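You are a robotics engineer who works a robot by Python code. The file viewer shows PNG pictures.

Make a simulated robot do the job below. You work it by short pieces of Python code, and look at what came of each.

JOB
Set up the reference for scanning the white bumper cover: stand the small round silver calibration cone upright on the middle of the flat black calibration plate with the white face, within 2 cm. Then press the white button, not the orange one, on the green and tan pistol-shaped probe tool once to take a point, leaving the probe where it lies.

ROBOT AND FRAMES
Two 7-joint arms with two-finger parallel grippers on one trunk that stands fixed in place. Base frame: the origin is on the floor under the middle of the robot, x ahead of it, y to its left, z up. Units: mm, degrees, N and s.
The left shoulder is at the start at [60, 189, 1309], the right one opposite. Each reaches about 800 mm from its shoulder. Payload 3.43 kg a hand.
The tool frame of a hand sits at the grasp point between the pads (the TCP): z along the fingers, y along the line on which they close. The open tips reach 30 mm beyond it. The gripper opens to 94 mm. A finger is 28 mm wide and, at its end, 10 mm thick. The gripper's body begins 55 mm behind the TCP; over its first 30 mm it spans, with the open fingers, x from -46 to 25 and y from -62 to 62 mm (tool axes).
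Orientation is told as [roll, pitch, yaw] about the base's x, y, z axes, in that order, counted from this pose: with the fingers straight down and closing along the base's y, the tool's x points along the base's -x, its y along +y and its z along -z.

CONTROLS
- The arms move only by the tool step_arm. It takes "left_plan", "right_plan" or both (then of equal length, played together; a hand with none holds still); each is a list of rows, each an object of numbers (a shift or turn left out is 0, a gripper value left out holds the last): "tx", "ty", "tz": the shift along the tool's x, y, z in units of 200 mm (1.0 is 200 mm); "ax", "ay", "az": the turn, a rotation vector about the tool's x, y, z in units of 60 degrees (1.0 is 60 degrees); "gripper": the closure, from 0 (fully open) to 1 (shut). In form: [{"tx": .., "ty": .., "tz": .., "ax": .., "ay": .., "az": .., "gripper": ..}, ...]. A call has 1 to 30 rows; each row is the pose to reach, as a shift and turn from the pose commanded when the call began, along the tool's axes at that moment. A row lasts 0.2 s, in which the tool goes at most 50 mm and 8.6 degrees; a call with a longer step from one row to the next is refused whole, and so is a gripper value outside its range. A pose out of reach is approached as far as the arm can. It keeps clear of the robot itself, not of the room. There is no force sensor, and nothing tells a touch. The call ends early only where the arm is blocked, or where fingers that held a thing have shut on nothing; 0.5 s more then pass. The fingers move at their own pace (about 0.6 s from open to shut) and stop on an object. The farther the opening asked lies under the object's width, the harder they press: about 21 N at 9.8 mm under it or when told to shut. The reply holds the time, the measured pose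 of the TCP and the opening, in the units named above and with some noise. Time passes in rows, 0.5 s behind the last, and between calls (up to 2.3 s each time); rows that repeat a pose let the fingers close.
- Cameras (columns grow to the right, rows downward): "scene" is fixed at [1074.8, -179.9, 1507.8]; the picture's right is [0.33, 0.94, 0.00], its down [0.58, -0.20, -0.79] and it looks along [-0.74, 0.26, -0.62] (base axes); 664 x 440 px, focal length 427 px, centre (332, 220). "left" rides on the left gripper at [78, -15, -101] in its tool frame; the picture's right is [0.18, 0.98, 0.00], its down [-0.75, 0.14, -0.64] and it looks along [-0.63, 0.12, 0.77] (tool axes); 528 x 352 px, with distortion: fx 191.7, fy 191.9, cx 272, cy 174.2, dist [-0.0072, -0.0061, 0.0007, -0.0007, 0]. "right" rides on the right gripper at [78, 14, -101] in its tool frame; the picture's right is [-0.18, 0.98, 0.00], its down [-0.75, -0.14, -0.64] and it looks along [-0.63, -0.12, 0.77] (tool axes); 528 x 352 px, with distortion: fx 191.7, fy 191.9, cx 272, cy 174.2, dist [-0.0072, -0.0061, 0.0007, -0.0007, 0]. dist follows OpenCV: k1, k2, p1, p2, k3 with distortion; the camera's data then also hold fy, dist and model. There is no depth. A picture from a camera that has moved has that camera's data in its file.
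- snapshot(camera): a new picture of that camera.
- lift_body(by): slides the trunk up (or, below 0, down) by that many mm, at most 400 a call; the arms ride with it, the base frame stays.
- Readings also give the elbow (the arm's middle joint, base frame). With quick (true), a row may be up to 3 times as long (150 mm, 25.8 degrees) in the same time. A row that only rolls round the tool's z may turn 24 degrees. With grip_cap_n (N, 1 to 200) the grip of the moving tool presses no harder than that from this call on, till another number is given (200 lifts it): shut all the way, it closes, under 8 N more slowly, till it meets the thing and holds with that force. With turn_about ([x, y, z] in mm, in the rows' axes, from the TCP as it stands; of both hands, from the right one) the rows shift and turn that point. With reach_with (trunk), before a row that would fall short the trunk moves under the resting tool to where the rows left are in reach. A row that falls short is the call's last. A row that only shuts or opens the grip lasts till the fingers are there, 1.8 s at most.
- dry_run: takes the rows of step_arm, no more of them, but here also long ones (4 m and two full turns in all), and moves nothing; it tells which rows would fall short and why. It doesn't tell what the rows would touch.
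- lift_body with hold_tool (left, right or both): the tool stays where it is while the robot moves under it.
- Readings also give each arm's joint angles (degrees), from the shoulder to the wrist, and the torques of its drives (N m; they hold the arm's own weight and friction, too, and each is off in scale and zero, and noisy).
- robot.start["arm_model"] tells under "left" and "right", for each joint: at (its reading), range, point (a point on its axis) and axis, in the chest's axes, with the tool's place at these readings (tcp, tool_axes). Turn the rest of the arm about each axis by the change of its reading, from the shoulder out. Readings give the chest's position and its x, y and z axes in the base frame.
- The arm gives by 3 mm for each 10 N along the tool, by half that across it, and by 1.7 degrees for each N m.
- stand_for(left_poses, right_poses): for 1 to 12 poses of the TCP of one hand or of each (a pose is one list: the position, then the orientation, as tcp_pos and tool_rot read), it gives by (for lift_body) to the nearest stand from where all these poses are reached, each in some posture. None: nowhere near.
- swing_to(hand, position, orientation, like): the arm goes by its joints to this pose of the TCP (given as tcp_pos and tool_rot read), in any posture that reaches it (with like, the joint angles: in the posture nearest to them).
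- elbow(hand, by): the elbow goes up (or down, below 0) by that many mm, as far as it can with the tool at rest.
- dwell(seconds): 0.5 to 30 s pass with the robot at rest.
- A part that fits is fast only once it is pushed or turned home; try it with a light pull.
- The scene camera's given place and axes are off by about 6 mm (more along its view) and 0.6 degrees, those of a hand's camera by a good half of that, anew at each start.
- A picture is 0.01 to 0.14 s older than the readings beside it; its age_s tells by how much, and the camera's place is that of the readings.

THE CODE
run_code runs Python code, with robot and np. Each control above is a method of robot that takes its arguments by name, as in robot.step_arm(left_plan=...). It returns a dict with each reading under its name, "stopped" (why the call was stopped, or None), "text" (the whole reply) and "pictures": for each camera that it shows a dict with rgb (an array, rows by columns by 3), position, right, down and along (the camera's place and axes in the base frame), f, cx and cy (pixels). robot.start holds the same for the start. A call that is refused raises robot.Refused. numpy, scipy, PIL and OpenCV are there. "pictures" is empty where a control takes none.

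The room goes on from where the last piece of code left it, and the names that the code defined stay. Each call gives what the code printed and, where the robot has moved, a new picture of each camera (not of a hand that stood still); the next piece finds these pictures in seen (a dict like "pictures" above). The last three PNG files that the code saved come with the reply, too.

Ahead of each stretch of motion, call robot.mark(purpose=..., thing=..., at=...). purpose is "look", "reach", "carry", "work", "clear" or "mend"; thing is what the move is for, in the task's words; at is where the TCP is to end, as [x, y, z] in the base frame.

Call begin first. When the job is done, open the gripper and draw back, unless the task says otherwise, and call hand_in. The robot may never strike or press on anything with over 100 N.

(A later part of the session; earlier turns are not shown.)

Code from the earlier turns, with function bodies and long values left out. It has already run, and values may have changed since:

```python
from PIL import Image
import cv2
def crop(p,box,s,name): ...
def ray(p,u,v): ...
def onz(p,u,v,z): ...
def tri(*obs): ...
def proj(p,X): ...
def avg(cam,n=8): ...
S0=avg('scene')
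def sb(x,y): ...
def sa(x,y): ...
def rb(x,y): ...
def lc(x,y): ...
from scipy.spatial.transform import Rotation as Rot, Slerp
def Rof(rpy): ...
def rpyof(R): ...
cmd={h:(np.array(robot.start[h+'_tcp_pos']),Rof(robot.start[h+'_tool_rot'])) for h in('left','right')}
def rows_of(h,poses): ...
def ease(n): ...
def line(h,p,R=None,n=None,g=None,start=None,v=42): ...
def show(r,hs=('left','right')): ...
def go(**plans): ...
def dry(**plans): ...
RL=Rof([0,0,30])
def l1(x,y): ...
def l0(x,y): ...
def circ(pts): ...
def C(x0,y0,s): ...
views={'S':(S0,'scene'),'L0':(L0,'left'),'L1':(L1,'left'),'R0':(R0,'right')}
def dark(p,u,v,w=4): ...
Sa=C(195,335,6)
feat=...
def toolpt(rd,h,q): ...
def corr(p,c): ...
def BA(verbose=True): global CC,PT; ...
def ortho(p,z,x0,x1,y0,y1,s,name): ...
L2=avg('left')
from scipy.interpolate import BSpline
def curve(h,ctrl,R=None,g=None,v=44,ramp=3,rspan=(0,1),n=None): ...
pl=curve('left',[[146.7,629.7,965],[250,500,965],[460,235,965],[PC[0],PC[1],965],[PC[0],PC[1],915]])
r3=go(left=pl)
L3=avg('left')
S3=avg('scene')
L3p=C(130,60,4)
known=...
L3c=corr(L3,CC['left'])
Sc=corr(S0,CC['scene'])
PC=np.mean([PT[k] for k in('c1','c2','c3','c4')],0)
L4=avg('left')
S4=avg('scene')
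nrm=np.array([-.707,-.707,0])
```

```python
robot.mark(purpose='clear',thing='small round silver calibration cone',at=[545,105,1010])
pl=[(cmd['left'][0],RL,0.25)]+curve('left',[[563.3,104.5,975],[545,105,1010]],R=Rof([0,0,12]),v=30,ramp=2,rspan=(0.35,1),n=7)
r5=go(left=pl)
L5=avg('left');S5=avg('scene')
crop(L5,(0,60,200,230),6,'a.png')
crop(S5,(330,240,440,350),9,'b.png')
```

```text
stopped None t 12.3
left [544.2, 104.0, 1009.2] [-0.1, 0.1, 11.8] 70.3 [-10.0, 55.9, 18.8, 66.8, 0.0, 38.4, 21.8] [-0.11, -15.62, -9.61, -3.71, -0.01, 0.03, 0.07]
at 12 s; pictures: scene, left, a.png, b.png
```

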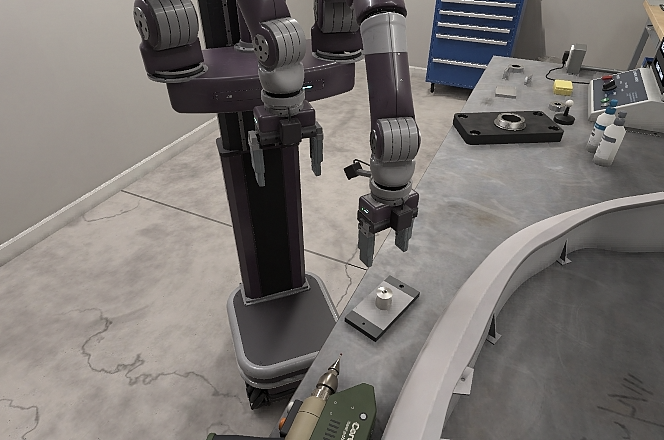

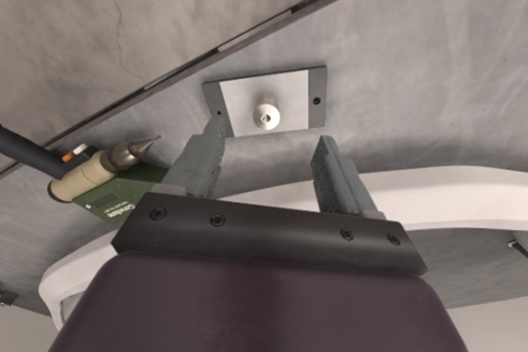

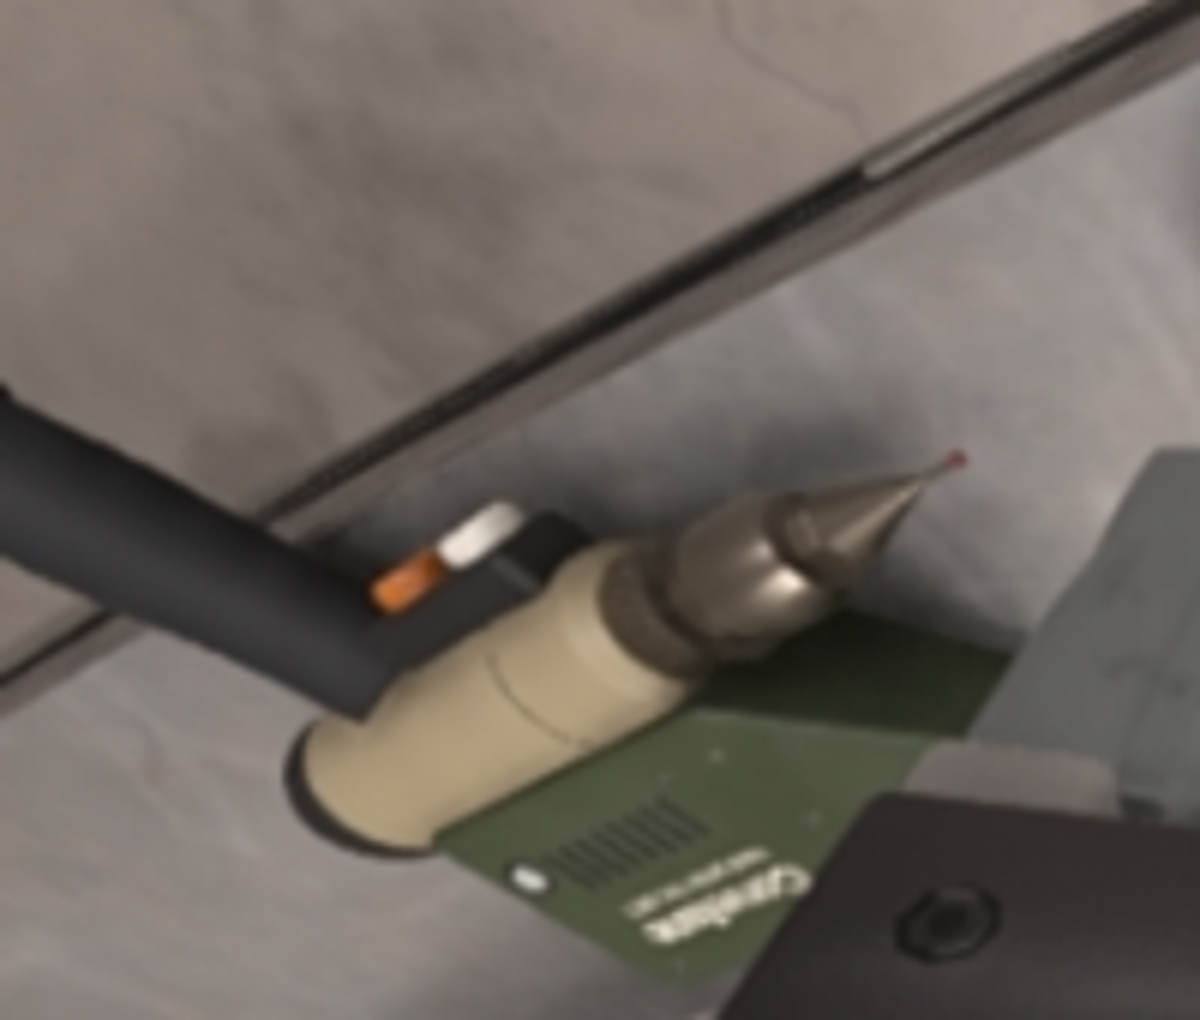

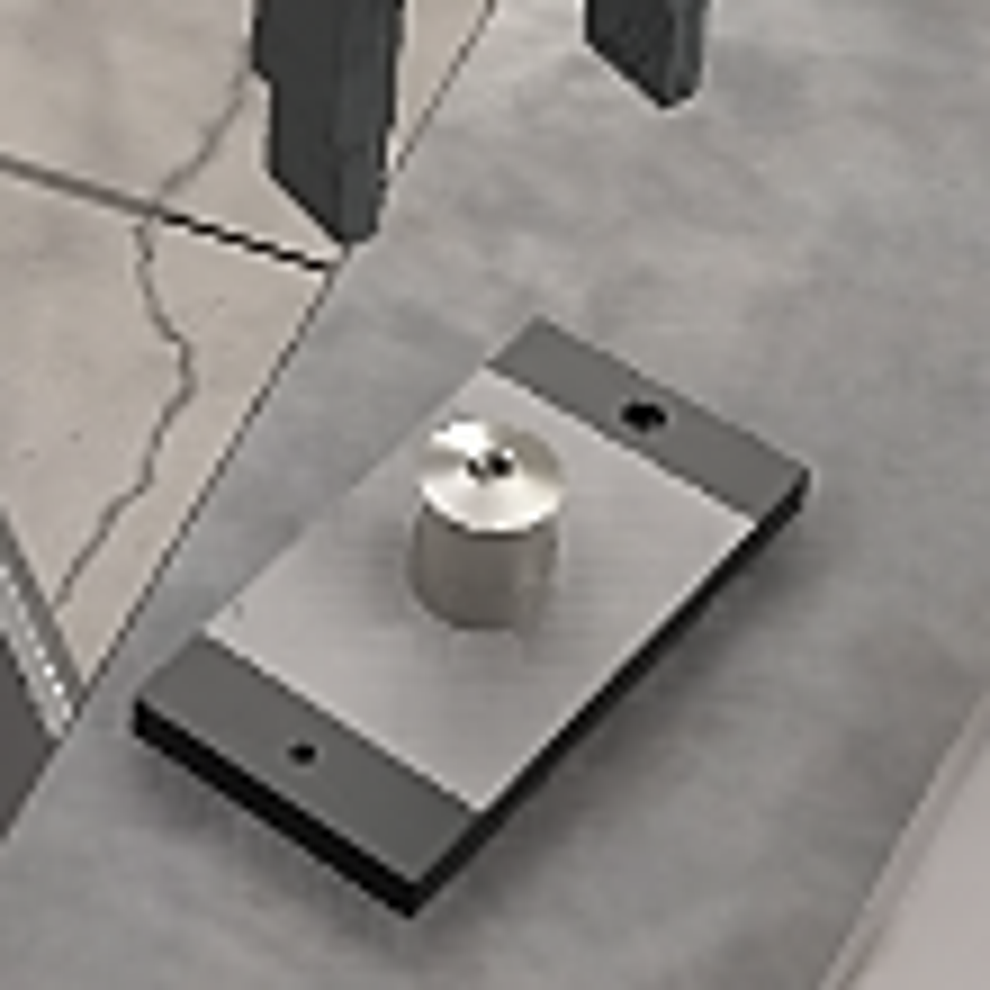

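```python
views['L5']=(L5,'left');L5p=C(0,60,6)
feat['tip']['L5']=L5p(957,461);feat['white']['L5']=L5p(482,535);feat['orange']['L5']=L5p(410,580)
feat['hb']['L5']=dark(L5,317,101,6);feat['hs']['L5']=dark(L5,219,113,3)
feat['sc1']={'S':Sa(843,405),'L5':L5p(716,754)};feat['sc2']={'S':Sa(944,436),'L5':L5p(814,816),'L3':C(0,90,7)(108,820)}
feat['blk']={'S':Sa(606,388),'L5':L5p(497,558)}
BA()
L5c=corr(L5,CC['left']);Sc=corr(S5,CC['scene'])
ortho(L5c,874,630,880,-280,20,4,'a.png');ortho(Sc,874,630,880,-280,20,4,'b.png')
RP=Rof([0,-45,45])
dry(right=[([665,-179,885],RP,1.),([695,-149,885],RP,1.)])
```

```text
speck [ 74.4 733.7 845.4] {'S': [0.4, 0.5], 'L0': [-0.5, 0.7], 'L1': [0.3, -0.0], 'L2': [0.2, -0.2]}
cone [146.4 629.4 882.1] {'S': [0.4, 0.1], 'L0': [0.6, -0.5], 'L1': [0.3, -0.2], 'L2': [-0.6, 0.2]}
bolt [  5.3 692.4 878.1] {'L0': [0.1, 0.1], 'L1': [-0.0, -0.1]}
h1 [  4.9 693.7 883.5] {'S': [0.3, 0.4], 'L0': [-0.1, 0.1], 'L1': [0.1, -0.0]}
h2 [ 65.3 959.3 887.5] {'S': [-0.3, -0.3], 'L0': [0.2, 0.1], 'L1': [-0.2, -0.1]}
ring [ -7.1 837.8 909.6] {'S': [-0.2, 0.1], 'L0': [0.1, 0.1]}
capg [ 253.1  988.6 1017.4] {'S': [0.1, -0.2], 'L0': [-0.1, -0.1]}
capb [ 182.8 1031.1 1018.3] {'S': [0.1, -0.2], 'L0': [-0.1, -0.1]}
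hb [530.9 160.6 861.3] {'S': [-0.2, 0.3], 'R0': [-0.4, 0.2], 'L3': [0.2, 0.1], 'L5': [0.1, -0.0]}
hs [594.9  48.5 860.6] {'S': [0.1, 0.1], 'R0': [-0.1, 0.1], 'L0': [-0.4, -0.1], 'L3': [0.1, -0.0], 'L5': [0.0, 0.1]}
c1 [493.3 151.1 861.8] {'S': [-0.5, -0.1], 'R0': [0.5, -0.2], 'L3': [-0.2, 0.1]}
c2 [558.  189.7 860.3] {'S': [-0.1, -0.2], 'R0': [0.5, -0.1], 'L3': [-0.3, -0.1]}
c3 [633.8  56.8 859.4] {'S': [0.3, -0.0], 'R0': [-0.5, 0.4], 'L0': [-0.3, 0.0], 'L3': [0.2, -0.1]}
c4 [568.4  20.3 859.4] {'S': [-0.1, 0.1], 'R0': [-0.4, 0.3], 'L0': [-0.3, 0.1], 'L3': [0.2, 0.0]}
w4 [556.4  40.4 860.9] {'S': [-0.5, -0.1], 'R0': [0.0, -0.4], 'L0': [0.2, -0.0], 'L3': [-0.1, 0.2]}
w1 [504.  133.6 860.5] {'S': [-0.3, 0.2], 'R0': [-0.1, 0.1], 'L0': [0.3, 0.4], 'L3': [0.2, -0.0]}
tip [653.2 -18.8 873.1] {'S': [0.0, 0.1], 'R0': [0.2, -0.5], 'L0': [0.0, 0.4], 'L3': [-0.2, -0.2], 'L5': [0.4, 0.2]}
orange [ 739.3 -145.9  874.7] {'S': [0.1, -0.1], 'L0': [0.8, -0.8], 'L5': [-0.4, 0.2]}
white [ 717.1 -126.5  873.3] {'S': [0.4, 0.1], 'R0': [0.1, 0.1], 'L0': [-0.0, 0.2], 'L5': [-0.2, -0.4]}
led [780.7 -31.6 898.6] {'S': [-0.2, 0.0], 'L0': [0.1, -0.2], 'L3': [0.0, 0.1]}
c4b [568.4  19.8 848.1] {'S': [-0.2, -0.0], 'L3': [0.0, 0.1]}
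sc1 [746.2 -63.4 898. ] {'S': [-0.4, -0.0], 'L5': [0.3, 0.2]}
sc2 [762.7 -41.8 898.7] {'S': [-0.1, -0.1], 'L5': [-0.3, 0.8], 'L3': [0.2, -0.3]}
blk [ 713.8 -116.5  882.8] {'S': [0.4, 0.1], 'L5': [-0.2, -0.2]}
S [ 0. -0.]; S [-0.  -0.1]; S [ 0.6 -1. ]; S [-0.6 -0.4]; S [0.3 0.1]; S [ 0.1 -0. ]; S [-0.6 -0. ]; S [-0.5 -0. ]; R0 [-0.3 -0.2]; R0 [-0.9  1. ]; R0 [ 0.5 -0.3]; R0 [ 1.4 -0.1]; L0 [ 0.3 -1.2]; L0 [-0.  -0.2]; L1 [-1.8 -0.4]; L1 [-1.9  0.9]; L1 [-0.5 -0.3]; S [-0.1 -0.4]; S [1.6 0.5]; {'scene': array([-3.34, -7.17, -3.95,  0.69,  0.04, -0.03]), 'left': array([ 0.78,  1.44,  2.05, -0.39,  0.3 ,  0.23]), 'right': array([ 1.68,  1.97,  5.55, -0.07,  0.11,  0.11])}
right hand would fall short: row 2 (row 2: the arm is stretched; short by 20.0 mm and 0.0 degrees; the last pose is in reach with the trunk moved by -150.0 mm; with reach_with the robot looks for a place from which the rows are in reach)
at 12 s; pictures: scene, a.png, b.png
```

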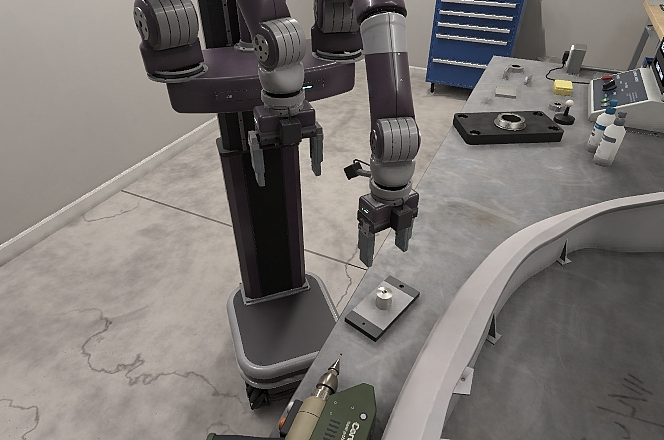

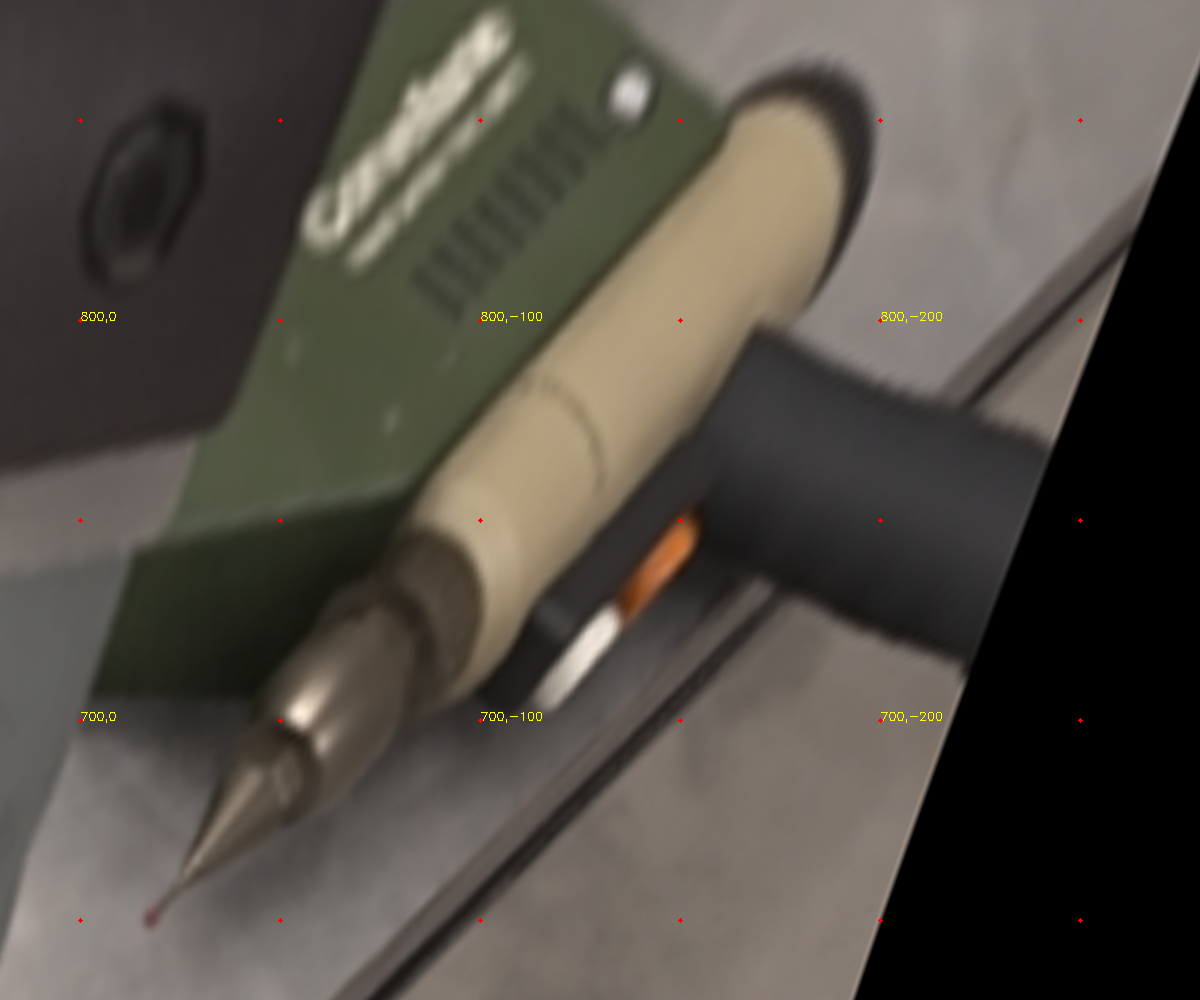

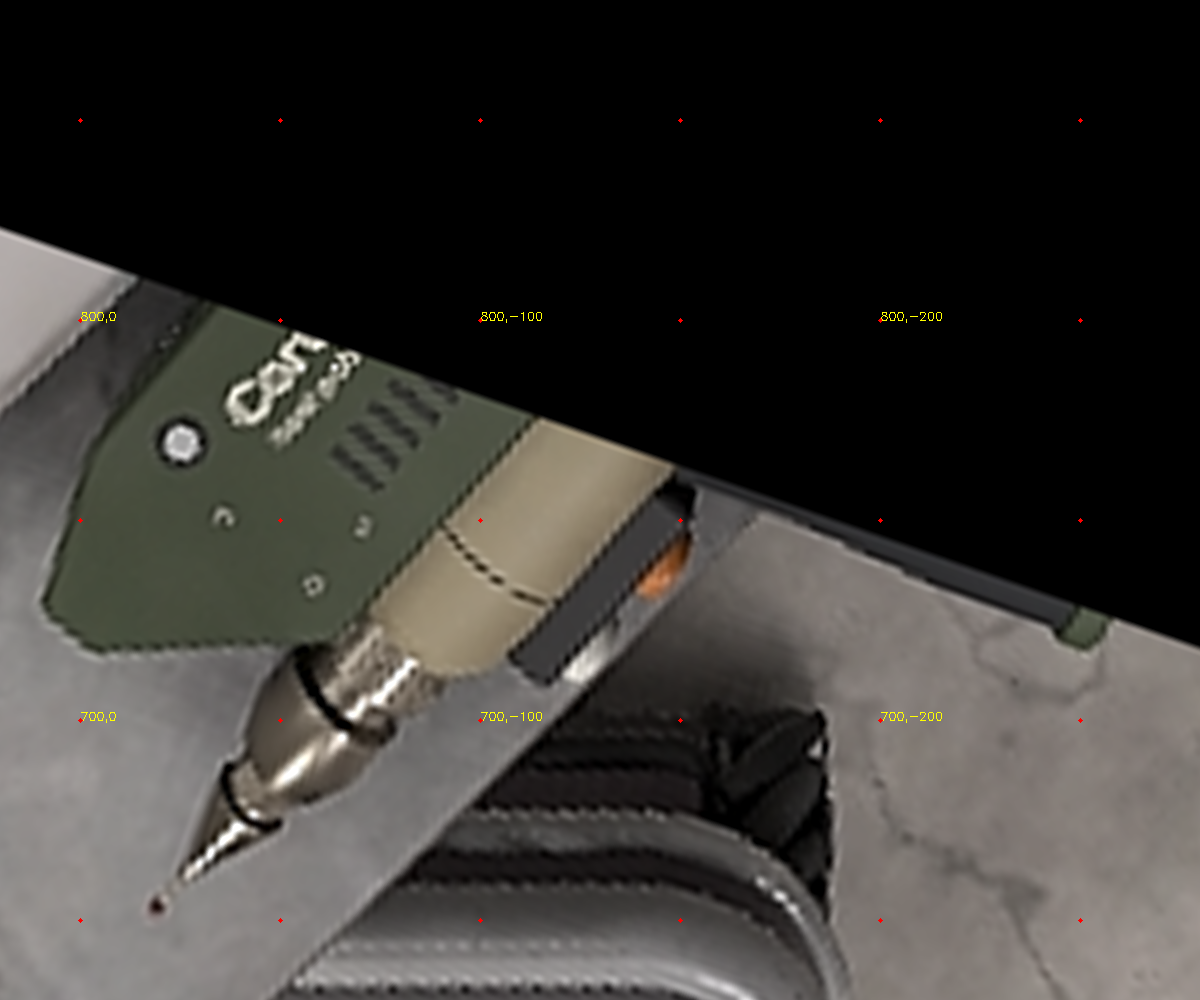

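```python
RP=Rof([0,-45,45]);dv=np.array([np.cos(np.radians(49)),np.sin(np.radians(49)),0]);EDGE=np.array([-14,0,30.])
BF=np.array([715,-128,874.]);pre=BF-28*dv+[0,0,3]-RP@EDGE;print(pre)
robot.mark(purpose='reach',thing='white button on the probe tool',at=pre.round(1).tolist())
r6=robot.lift_body(by=-170,hold_tool='left');show(r6);print(r6['chest position'])
sn=[robot.snapshot(camera='right') for i in range(3)];print(sn[0]['text'])
cmd['right']=(np.array(r6['right_tcp_pos']),Rof(r6['right_tool_rot']))
pl=curve('right',[pre-70*dv+[0,0,15],pre],R=RP,g=1.0,v=38,rspan=(0,.85));print(len(pl));dry(right=pl)
```

```text
[ 674.63034719 -171.13186825  888.3137085 ]
stopped None t 15.6
left [545.3, 103.1, 1010.7] [0.0, 0.1, 11.9] 70.3 [-10.0, 39.1, 15.4, 70.8, 0.0, 54.5, 21.9] [-0.74, -14.4, -9.2, -4.18, 0.0, 0.0, 0.06]
right [411.8, -35.1, 977.3] [-0.1, 0.1, 0.0] 94.0 [-23.6, 17.0, 35.2, 91.2, -0.1, 36.6, 23.7] [0.21, -11.37, -9.02, -3.31, -0.08, -0.09, -0.07]
[2.7, -0.6, 1158.2]
taken
13
every row is in reach
at 16 s; pictures: scene, right
```

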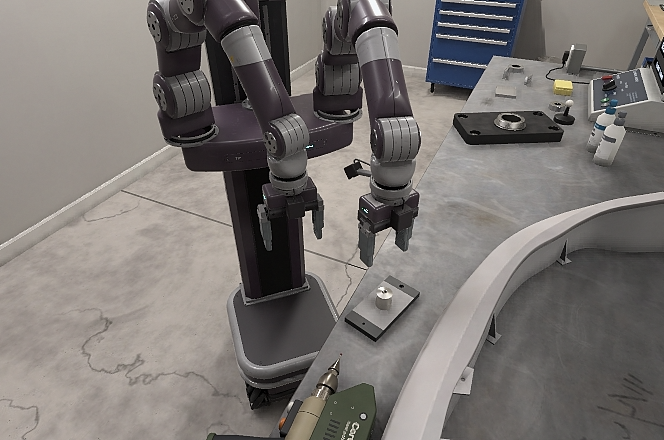

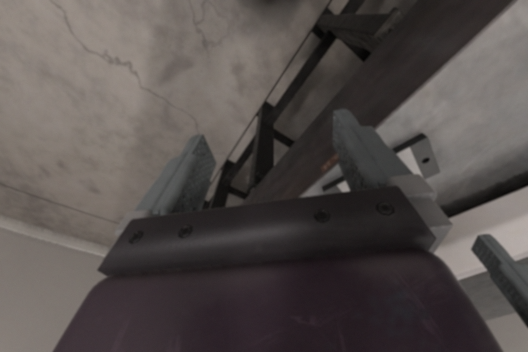

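```python
r7=go(right=pl)
L7=avg('left');S7=avg('scene');R7=avg('right')
crop(R7,(170,60,370,200),6,'a.png')
crop(L7,(20,100,140,190),10,'b.png')
crop(S7,(240,360,360,440),10,'c.png')
```

```text
stopped None t 18.7
right [675.0, -172.4, 887.7] [0.1, -45.1, 45.0] 0.0 [9.6, 58.3, 46.6, 21.6, 61.0, 41.5, -98.4] [0.05, -17.93, -10.88, -4.95, 0.55, 0.02, -0.13]
at 19 s; pictures: scene, right, a.png, b.png, c.png
```

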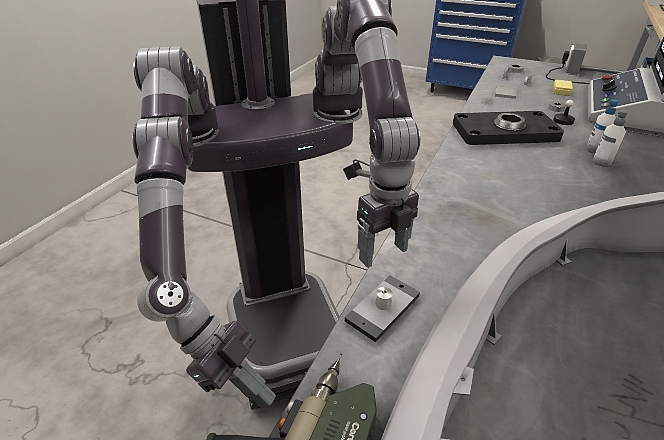

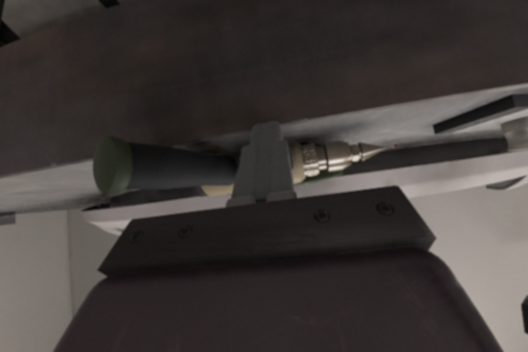

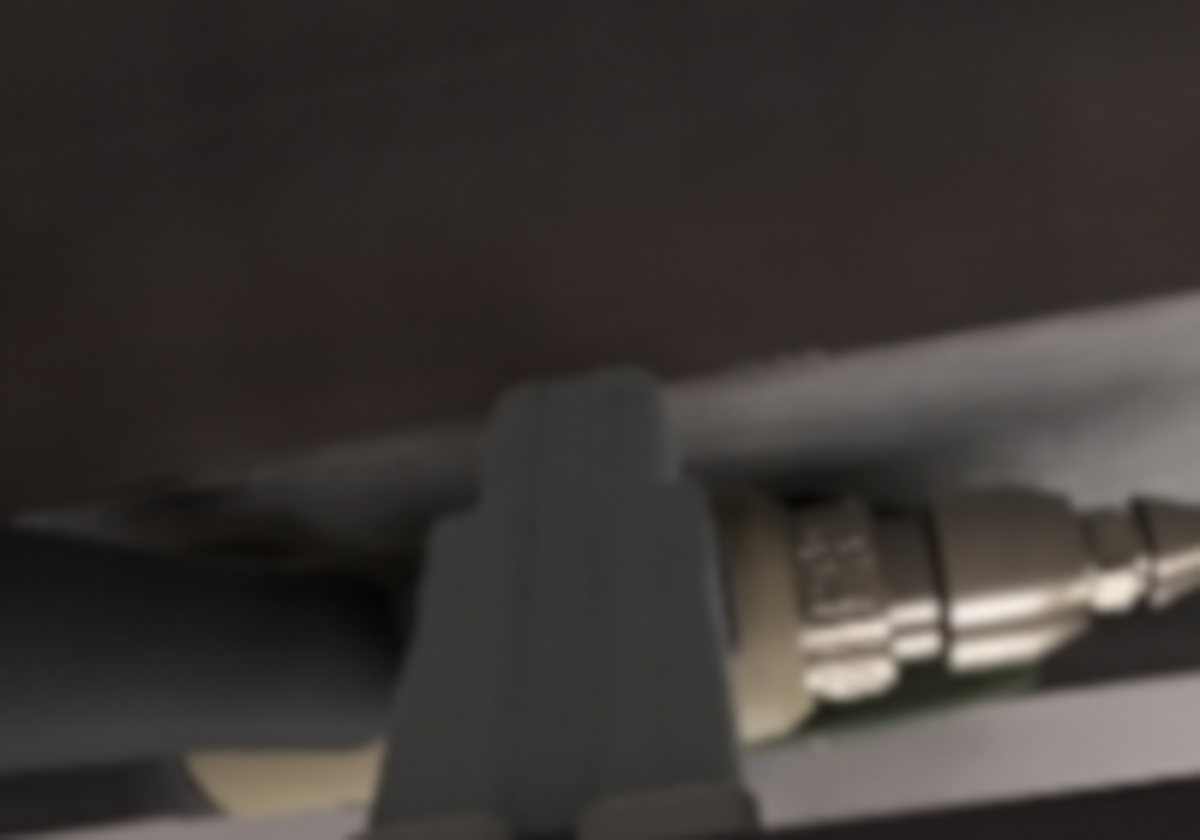

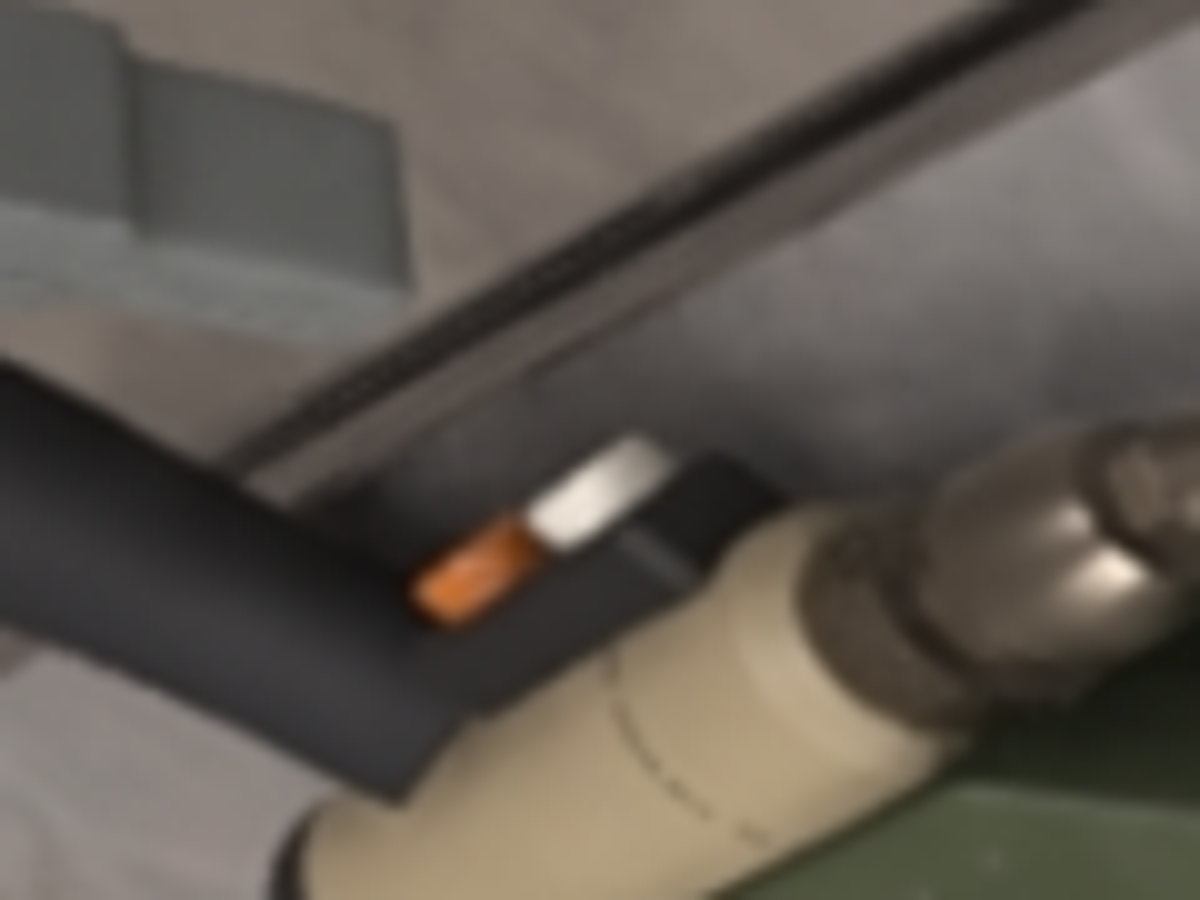

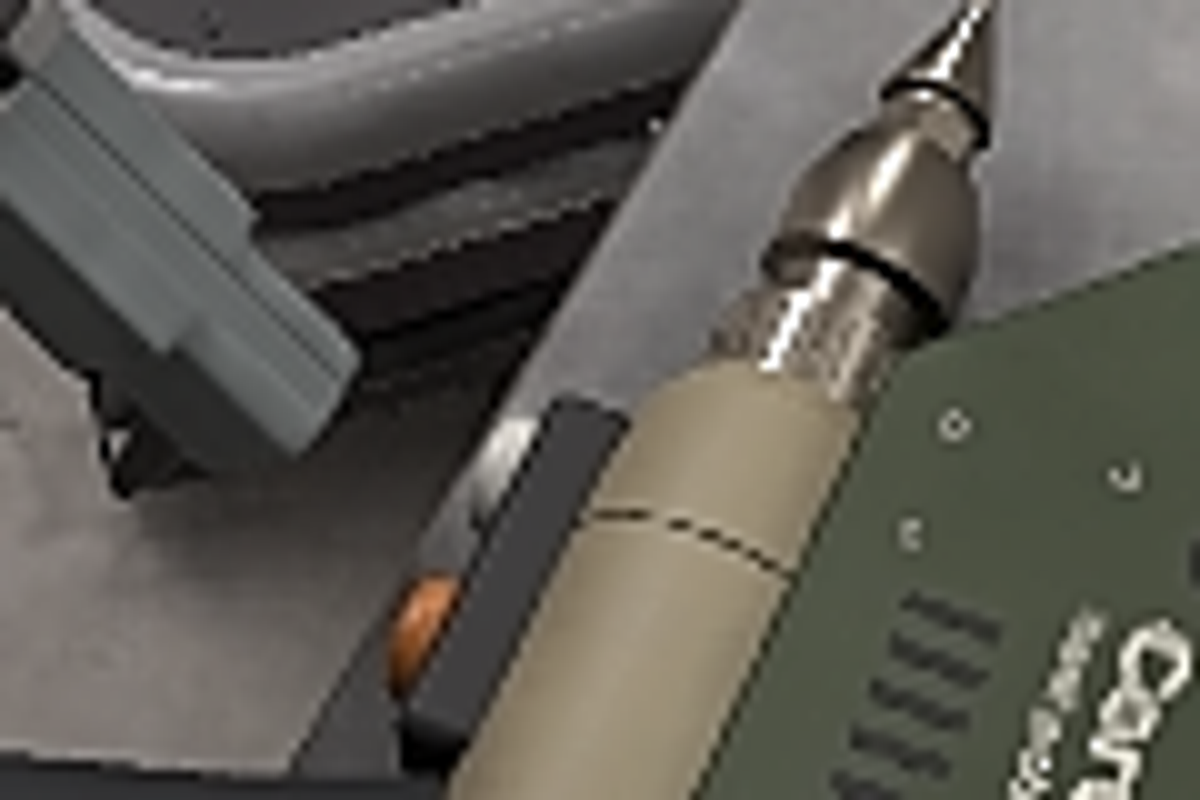

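```python
L7c=corr(L7,CC['left']);S7c=corr(S7,CC['scene']);R7c=corr(R7,CC['right'])
Lq=C(20,100,10);Sq=C(240,360,10)
def pL(X,p=None): return ((proj(p or L7c,X)+.5-[20,100])*10).round()
def pS(X): return ((proj(S7c,X)+.5-[240,360])*10).round()
for q in ([-14,10,30],[-14,-10,30],[14,10,30],[14,-10,30]):
    X=toolpt(r7,'right',q);print(q,X.round(1),pL(X),pS(X))
print('corner+',tri((L7c,*Lq(413,293)),(S7c,*Sq(363,357))))
print('corner-',tri((L7c,*Lq(340,350)),(S7c,*Sq(297,460))))
print('white face',tri((L7c,*Lq(580,470)),(S7c,*Sq(470,472))))
print('orange face',tri((L7c,*Lq(462,552)),(S7c,*Sq(398,630))))
print('blk corner',tri((L7c,*Lq(624,535)),(S7c,*Sq(560,393))))
print('blk corner2',onz(S7c,*Sq(403,718),883))
print('tip',proj(R7c,PT['tip']),proj(R7c,BF),proj(R7c,toolpt(r7,'right',EDGE)))
crop(R7,(330,125,410,175),12,'a.png')
dry(right=[(BF+8*dv-RP@EDGE,RP,1.),(BF+16*dv-RP@EDGE,RP,1.)])
```

```text
[-14, 10, 30] [ 689.9 -143.3  876.5] [397. 288.] [365. 339.]
[-14, -10, 30] [ 704.1 -157.4  876.4] [307. 342.] [298. 445.]
[14, 10, 30] [ 675.9 -157.3  856.6] [372.  99.] [272. 356.]
[14, -10, 30] [ 690.1 -171.4  856.6] [285. 155.] [205. 460.]
corner+ (array([ 691.8, -143.8,  874.2]), [0.4, 0.4])
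corner- (array([ 705.8, -157. ,  874.1]), [1.2, 1.2])
white face (array([ 716.6, -131. ,  873.1]), [2.1, 2.1])
orange face (array([ 738.1, -148.4,  875.2]), [1.3, 1.3])
blk corner (array([ 714.8, -116.1,  885.1]), [1.1, 1.1])
blk corner2 [ 754.54496663 -152.35020669  883.        ]
tip [396.44229778 144.08253026] [279.82098259 157.45287978] [273.37762927 155.25811529]
every row is in reach
at 19 s; pictures: scene, a.png
```

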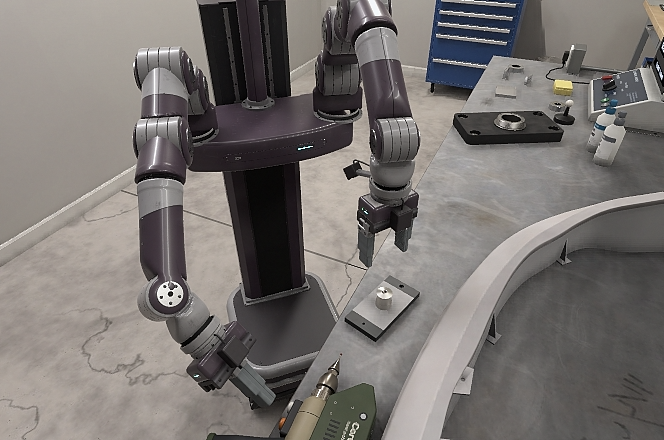

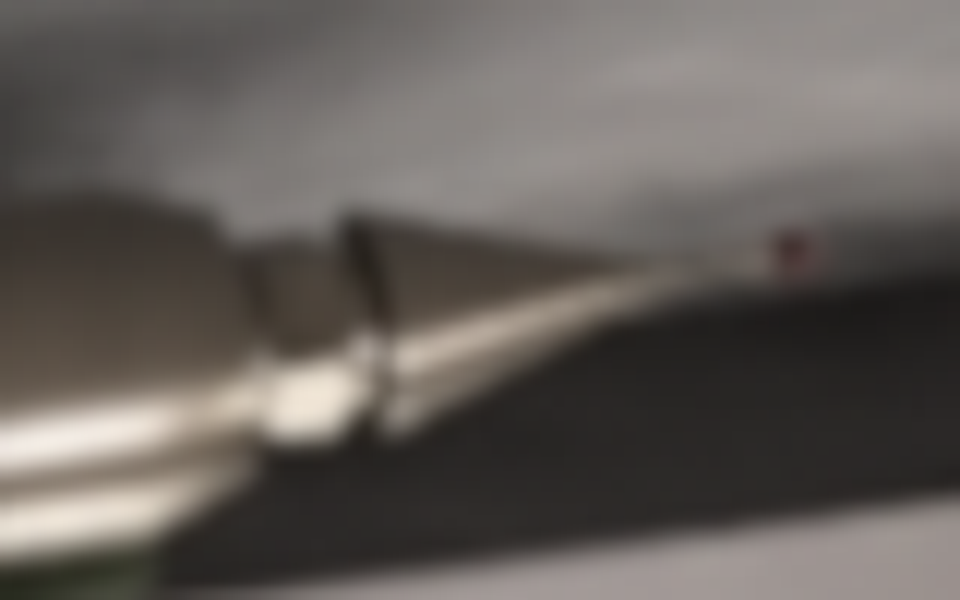

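```python
p0=cmd['right'][0].copy();e0=p0+RP@EDGE;RP2=Rof([0,-45,47.5]);dv=np.array([np.cos(np.radians(48.5)),np.sin(np.radians(48.5)),0])
def at(d): return (e0+d*dv-RP2@EDGE,RP2,1.0)
robot.mark(purpose='work',thing='white button on the probe tool',at=at(30)[0].round(1).tolist())
r8=go(right=[at(d) for d in (8,17,23,26,28,30)])
L8=avg('left');S8=avg('scene');R8=avg('right')
print(toolpt(r8,'right',EDGE),(toolpt(r8,'right',EDGE)-toolpt(r7,'right',EDGE))@dv)
def shift(A,B,box):
    x0,y0,x1,y1=box;a=A['rgb'].astype('f4').mean(2);b=B['rgb'].astype('f4').mean(2)
    W=np.array([[1,0,x0],[0,1,y0]],'f4')
    cc,W=cv2.findTransformECC(a[y0:y1,x0:x1].copy(),b,W,cv2.MOTION_TRANSLATION,(3,100,1e-6),None,3);return (W[:,2]-[x0,y0]).round(2),round(cc,3)
print('scene green',shift(S7,S8,(325,395,372,436)),'nose',shift(S7,S8,(314,350,346,392)),'left barrel',shift(L7,L8,(100,135,160,175)),'left plate',shift(L7,L8,(235,60,335,130)))
crop(L8,(20,100,140,190),10,'b.png')
crop(S8,(240,360,380,440),9,'c.png')
```

```text
stopped None t 20.4
right [696.7, -152.9, 887.9] [0.3, -45.1, 47.5] 0.0 [7.4, 67.3, 35.8, 19.1, 56.7, 44.0, -92.9] [-0.5, -19.3, -11.39, -4.75, 0.78, 0.04, -0.16]
[ 717.61673512 -129.84088295  876.64090089] 29.03610415313704
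scene green (array([0.32, 0.19]), 0.987) nose (array([0.39, 0.09]), 0.993) left barrel (array([0.68, 0.4 ]), 0.988) left plate (array([0.2 , 0.07]), 0.999)
at 20 s; pictures: scene, right, b.png, c.png
```

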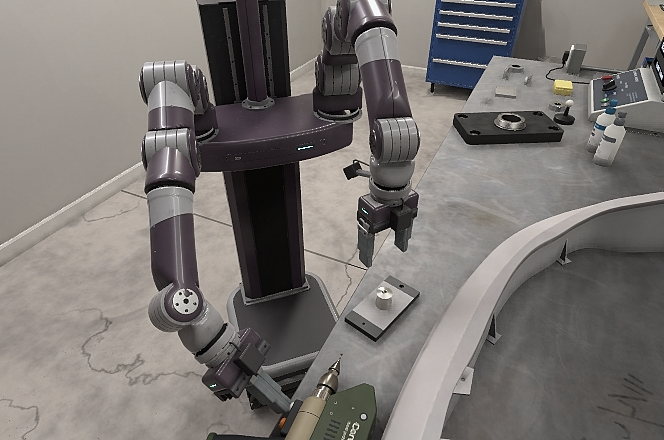

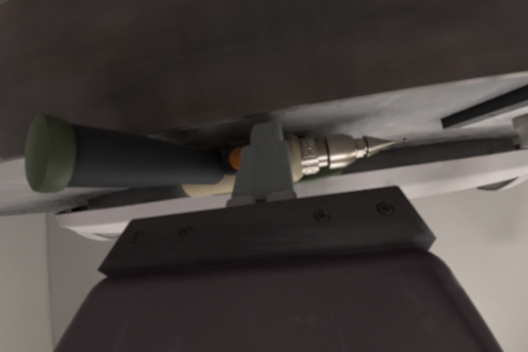

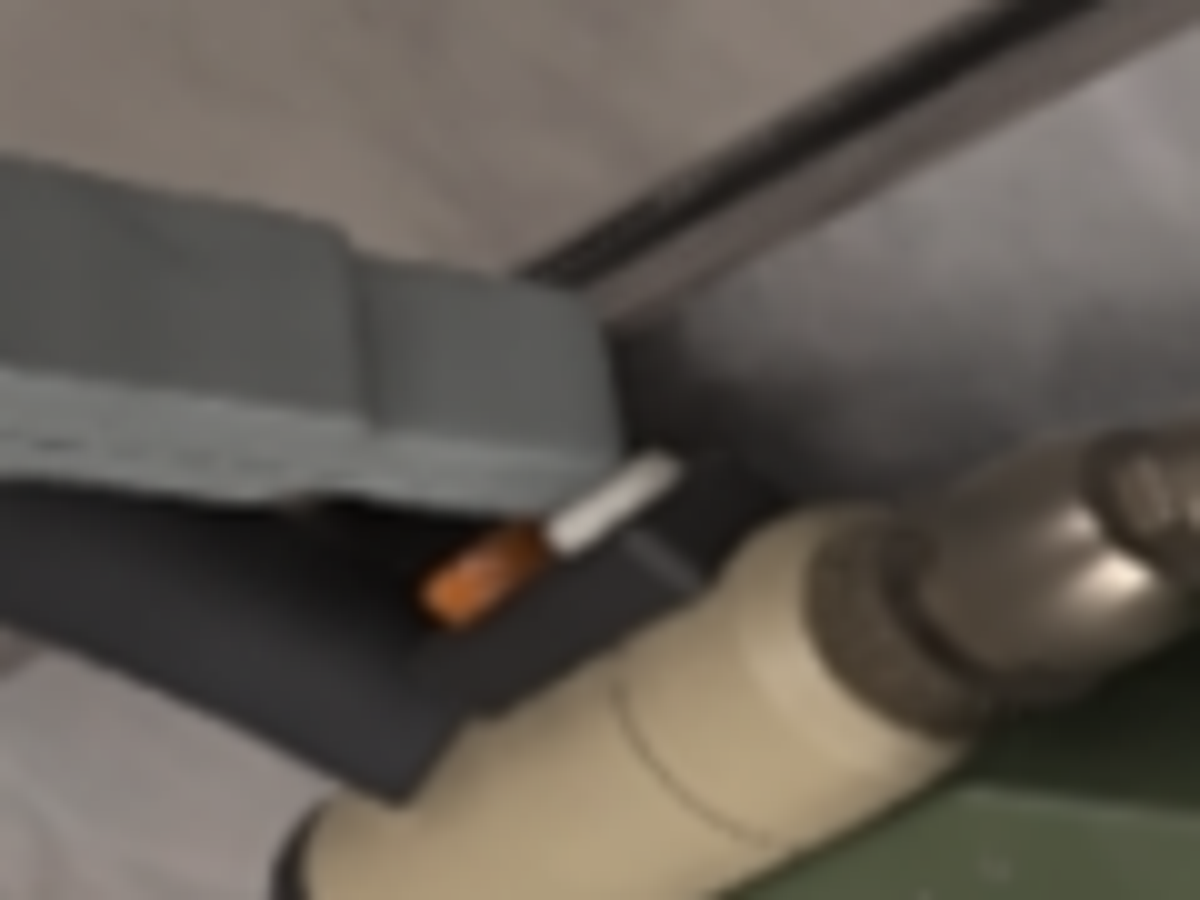

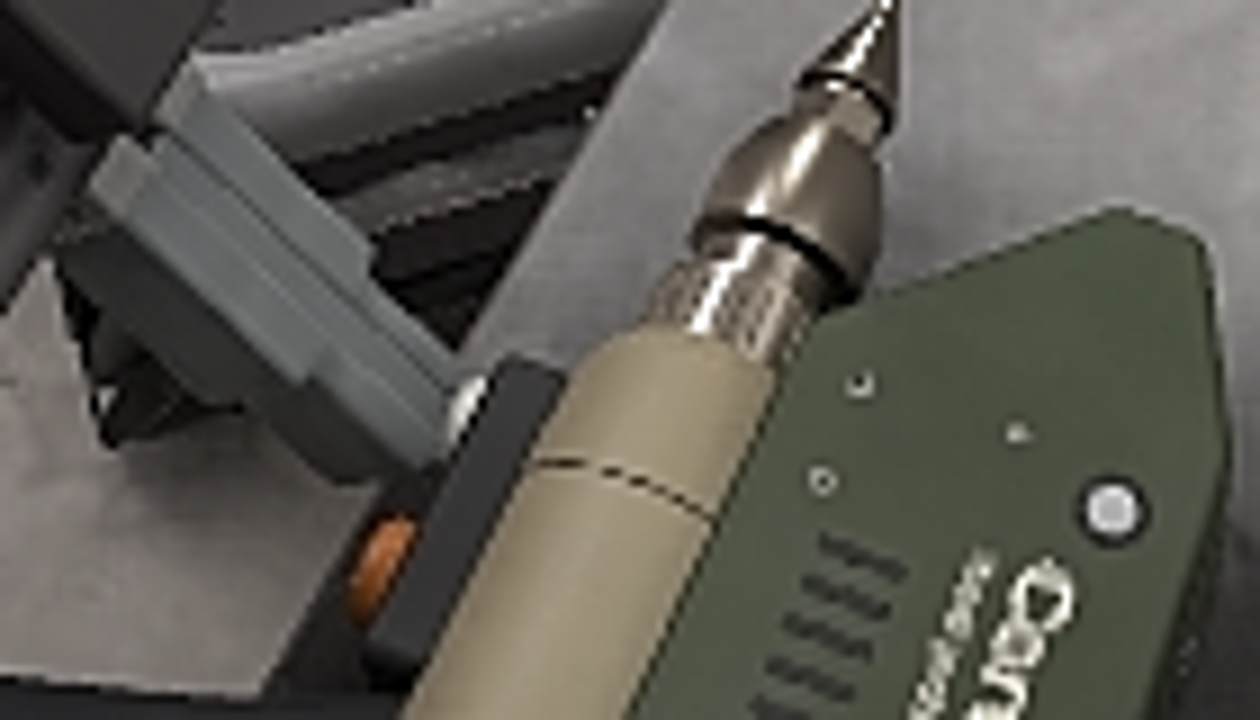

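```python
from scipy.ndimage import map_coordinates
L8=avg('left',16);S8=avg('scene',16)
L8c=corr(L8,CC['left'])
av=np.array([dv[1],-dv[0],0]);B0=np.array([716.3,-130,873.5])
def prof(p,a0,a1,z=873.5):
    ds=np.arange(-6,22,.25);out=[]
    for d in ds:
        uv=np.array([proj(p,B0+d*dv+a*av) for a in np.linspace(a0,a1,9)])
        out.append([map_coordinates(p['rgb'][...,c].astype(float),[uv[:,1],uv[:,0]],order=3).mean() for c in range(3)])
    return ds,np.array(out)
L8s=dict(L7c);L8s['rgb']=L8['rgb']
im=np.full((900,1150,3),255,np.uint8)
for i,(a0,a1) in enumerate([(-14,-10),(0,8),(24,38)]):
    for p,col in((L7c,(0,0,255)),(L8s,(255,0,0))):
        ds,o=prof(p,a0,a1);cv2.polylines(im,[np.c_[(ds+6)*40,300*(i+1)-o[:,0]*1.2].astype(np.int32)],False,col,2)
for d in range(-6,22,2): cv2.line(im,((d+6)*40,0),((d+6)*40,900),(190,190,190));cv2.putText(im,str(d),((d+6)*40,15),0,.5,(0,0,0))
Image.fromarray(im).save('a.png')
a=np.hstack([L7['rgb'][135:170,55:100],L8['rgb'][135:170,55:100]]);Image.fromarray(a).resize((90*14,35*14),Image.BICUBIC).save('b.png')
a=np.hstack([S7['rgb'][30:140,570:664],S8['rgb'][30:140,570:664]]);Image.fromarray(a).resize((188*6,110*6),Image.BICUBIC).save('c.png')
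```

```text
at 20 s; pictures: a.png, b.png, c.png
```

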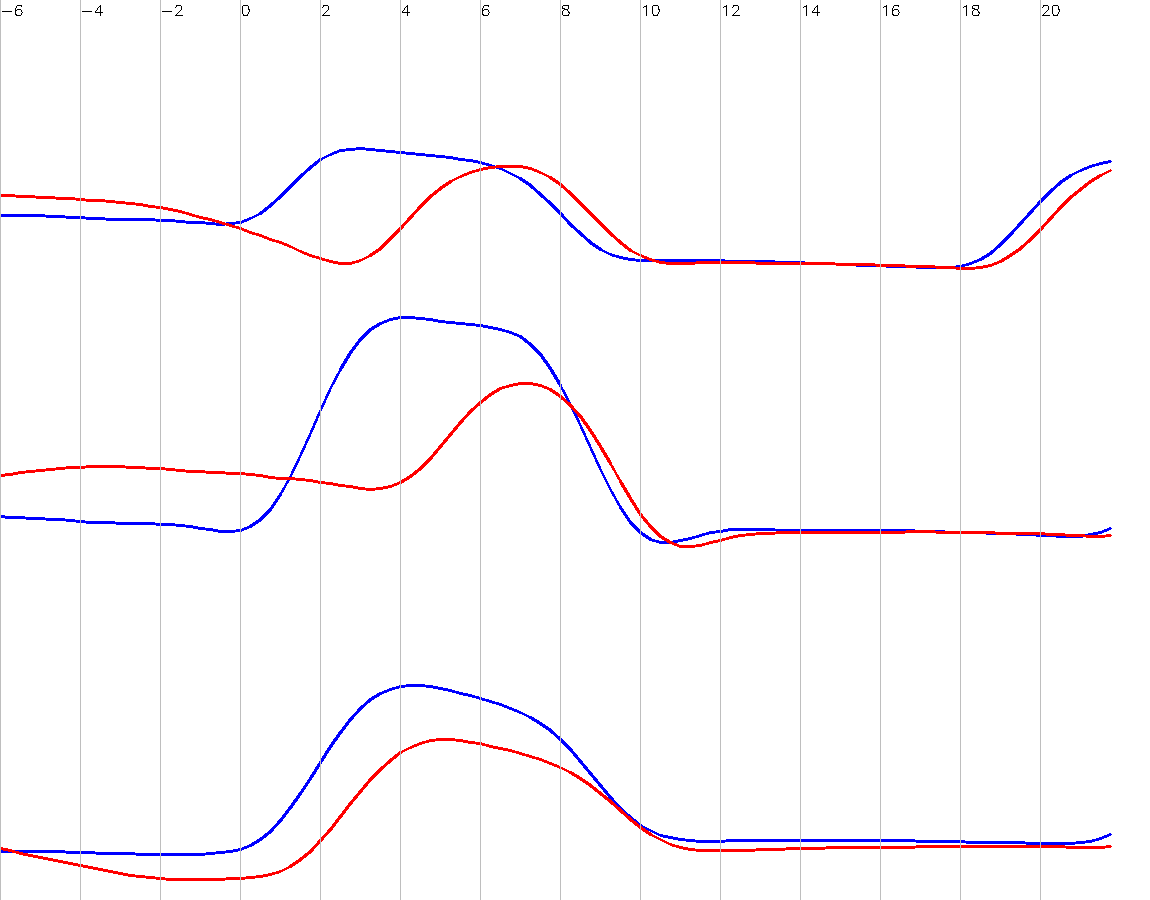

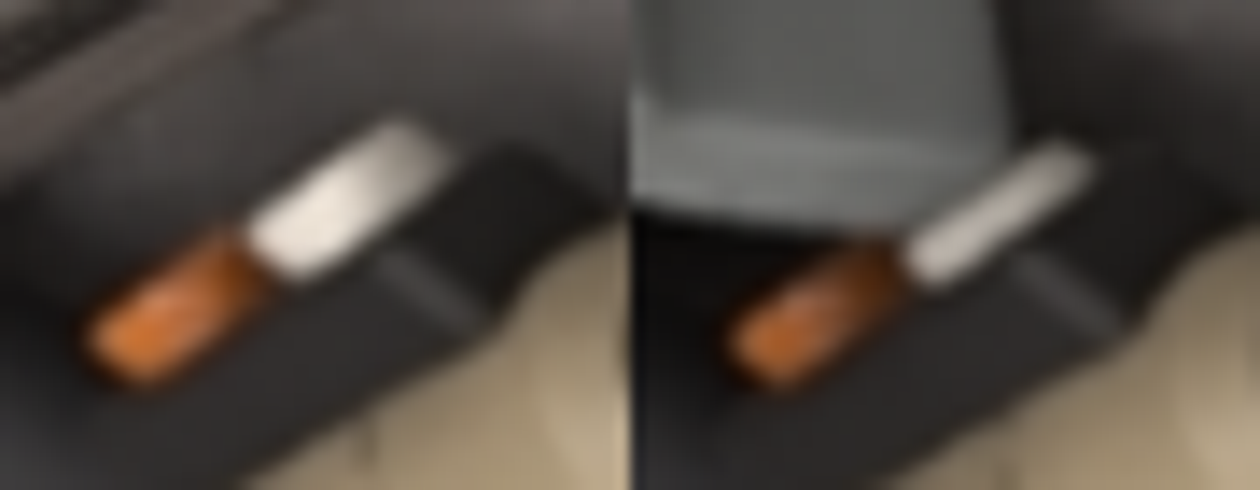

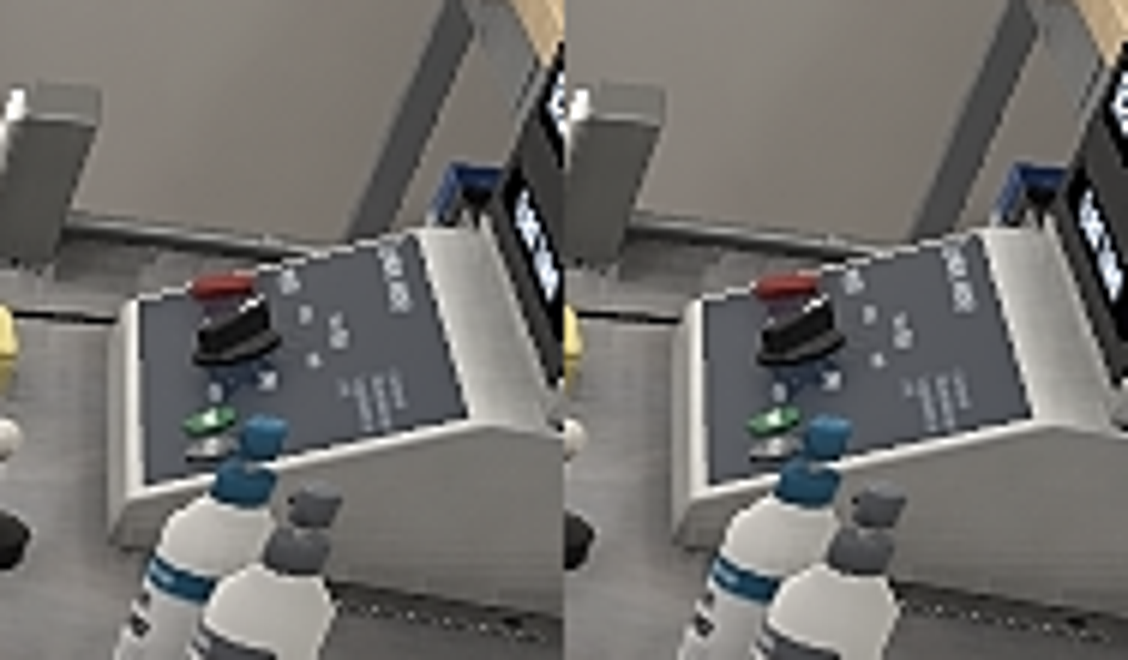

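```python
robot.mark(purpose='work',thing='white button on the probe tool',at=at(31.7)[0].round(1).tolist())
r9=go(right=[at(31.7)])
L9=avg('left',16);S9=avg('scene',16)
print((toolpt(r9,'right',EDGE)-toolpt(r7,'right',EDGE))@dv)
print('scene green',shift(S7,S9,(325,395,372,436)),'nose',shift(S7,S9,(314,350,346,392)),'left barrel',shift(L7,L9,(100,135,160,175)),'left plate',shift(L7,L9,(235,60,335,130)))
L9s=dict(L7c);L9s['rgb']=L9['rgb']
def edges(p,a0,a1):
    ds,o=prof(p,a0,a1);g=np.gradient(o[:,0]);m=(ds>-.5)&(ds<14)
    out=[]
    for s in(1,-1):
        w=np.clip(s*g*m-.4*(s*g*m).max(),0,None);out.append((w*ds).sum()/w.sum())
    return np.round([out[0],out[1],out[1]-out[0]],2)
for nm,p in(('before',L7c),('30',L8s),('31.7',L9s)): print(nm,[edges(p,*a) for a in[(-14,-10),(0,8),(24,38)]])
a=np.hstack([q['rgb'][135:170,55:100] for q in(L7,L8,L9)]);Image.fromarray(a).resize((135*10,35*10),Image.BICUBIC).save('b.png')
crop(S9,(240,360,380,440),9,'c.png')
```

```text
stopped None t 21.0
right [697.6, -147.9, 888.7] [0.3, -45.1, 47.6] 0.0 [7.1, 67.8, 35.3, 18.9, 56.6, 44.0, -92.5] [-0.41, -18.34, -11.0, -4.8, 0.71, -0.04, -0.12]
33.3778675636426
scene green (array([1.7 , 1.83]), 0.975) nose (array([2.73, 0.91]), 0.972) left barrel (array([3.18, 2.46]), 0.978) left plate (array([-0.03,  0.12]), 0.999)
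before [array([1.24, 7.97, 6.73]), array([1.83, 8.65, 6.82]), array([1.9 , 8.76, 6.86])]
30 [array([4.2 , 8.78, 4.58]), array([5.21, 9.3 , 4.09]), array([2.65, 9.3 , 6.65])]
31.7 [array([ 7.34, 11.73,  4.4 ]), array([ 8.07, 12.21,  4.14]), array([ 4.59, 11.54,  6.95])]
at 21 s; pictures: scene, b.png, c.png
```

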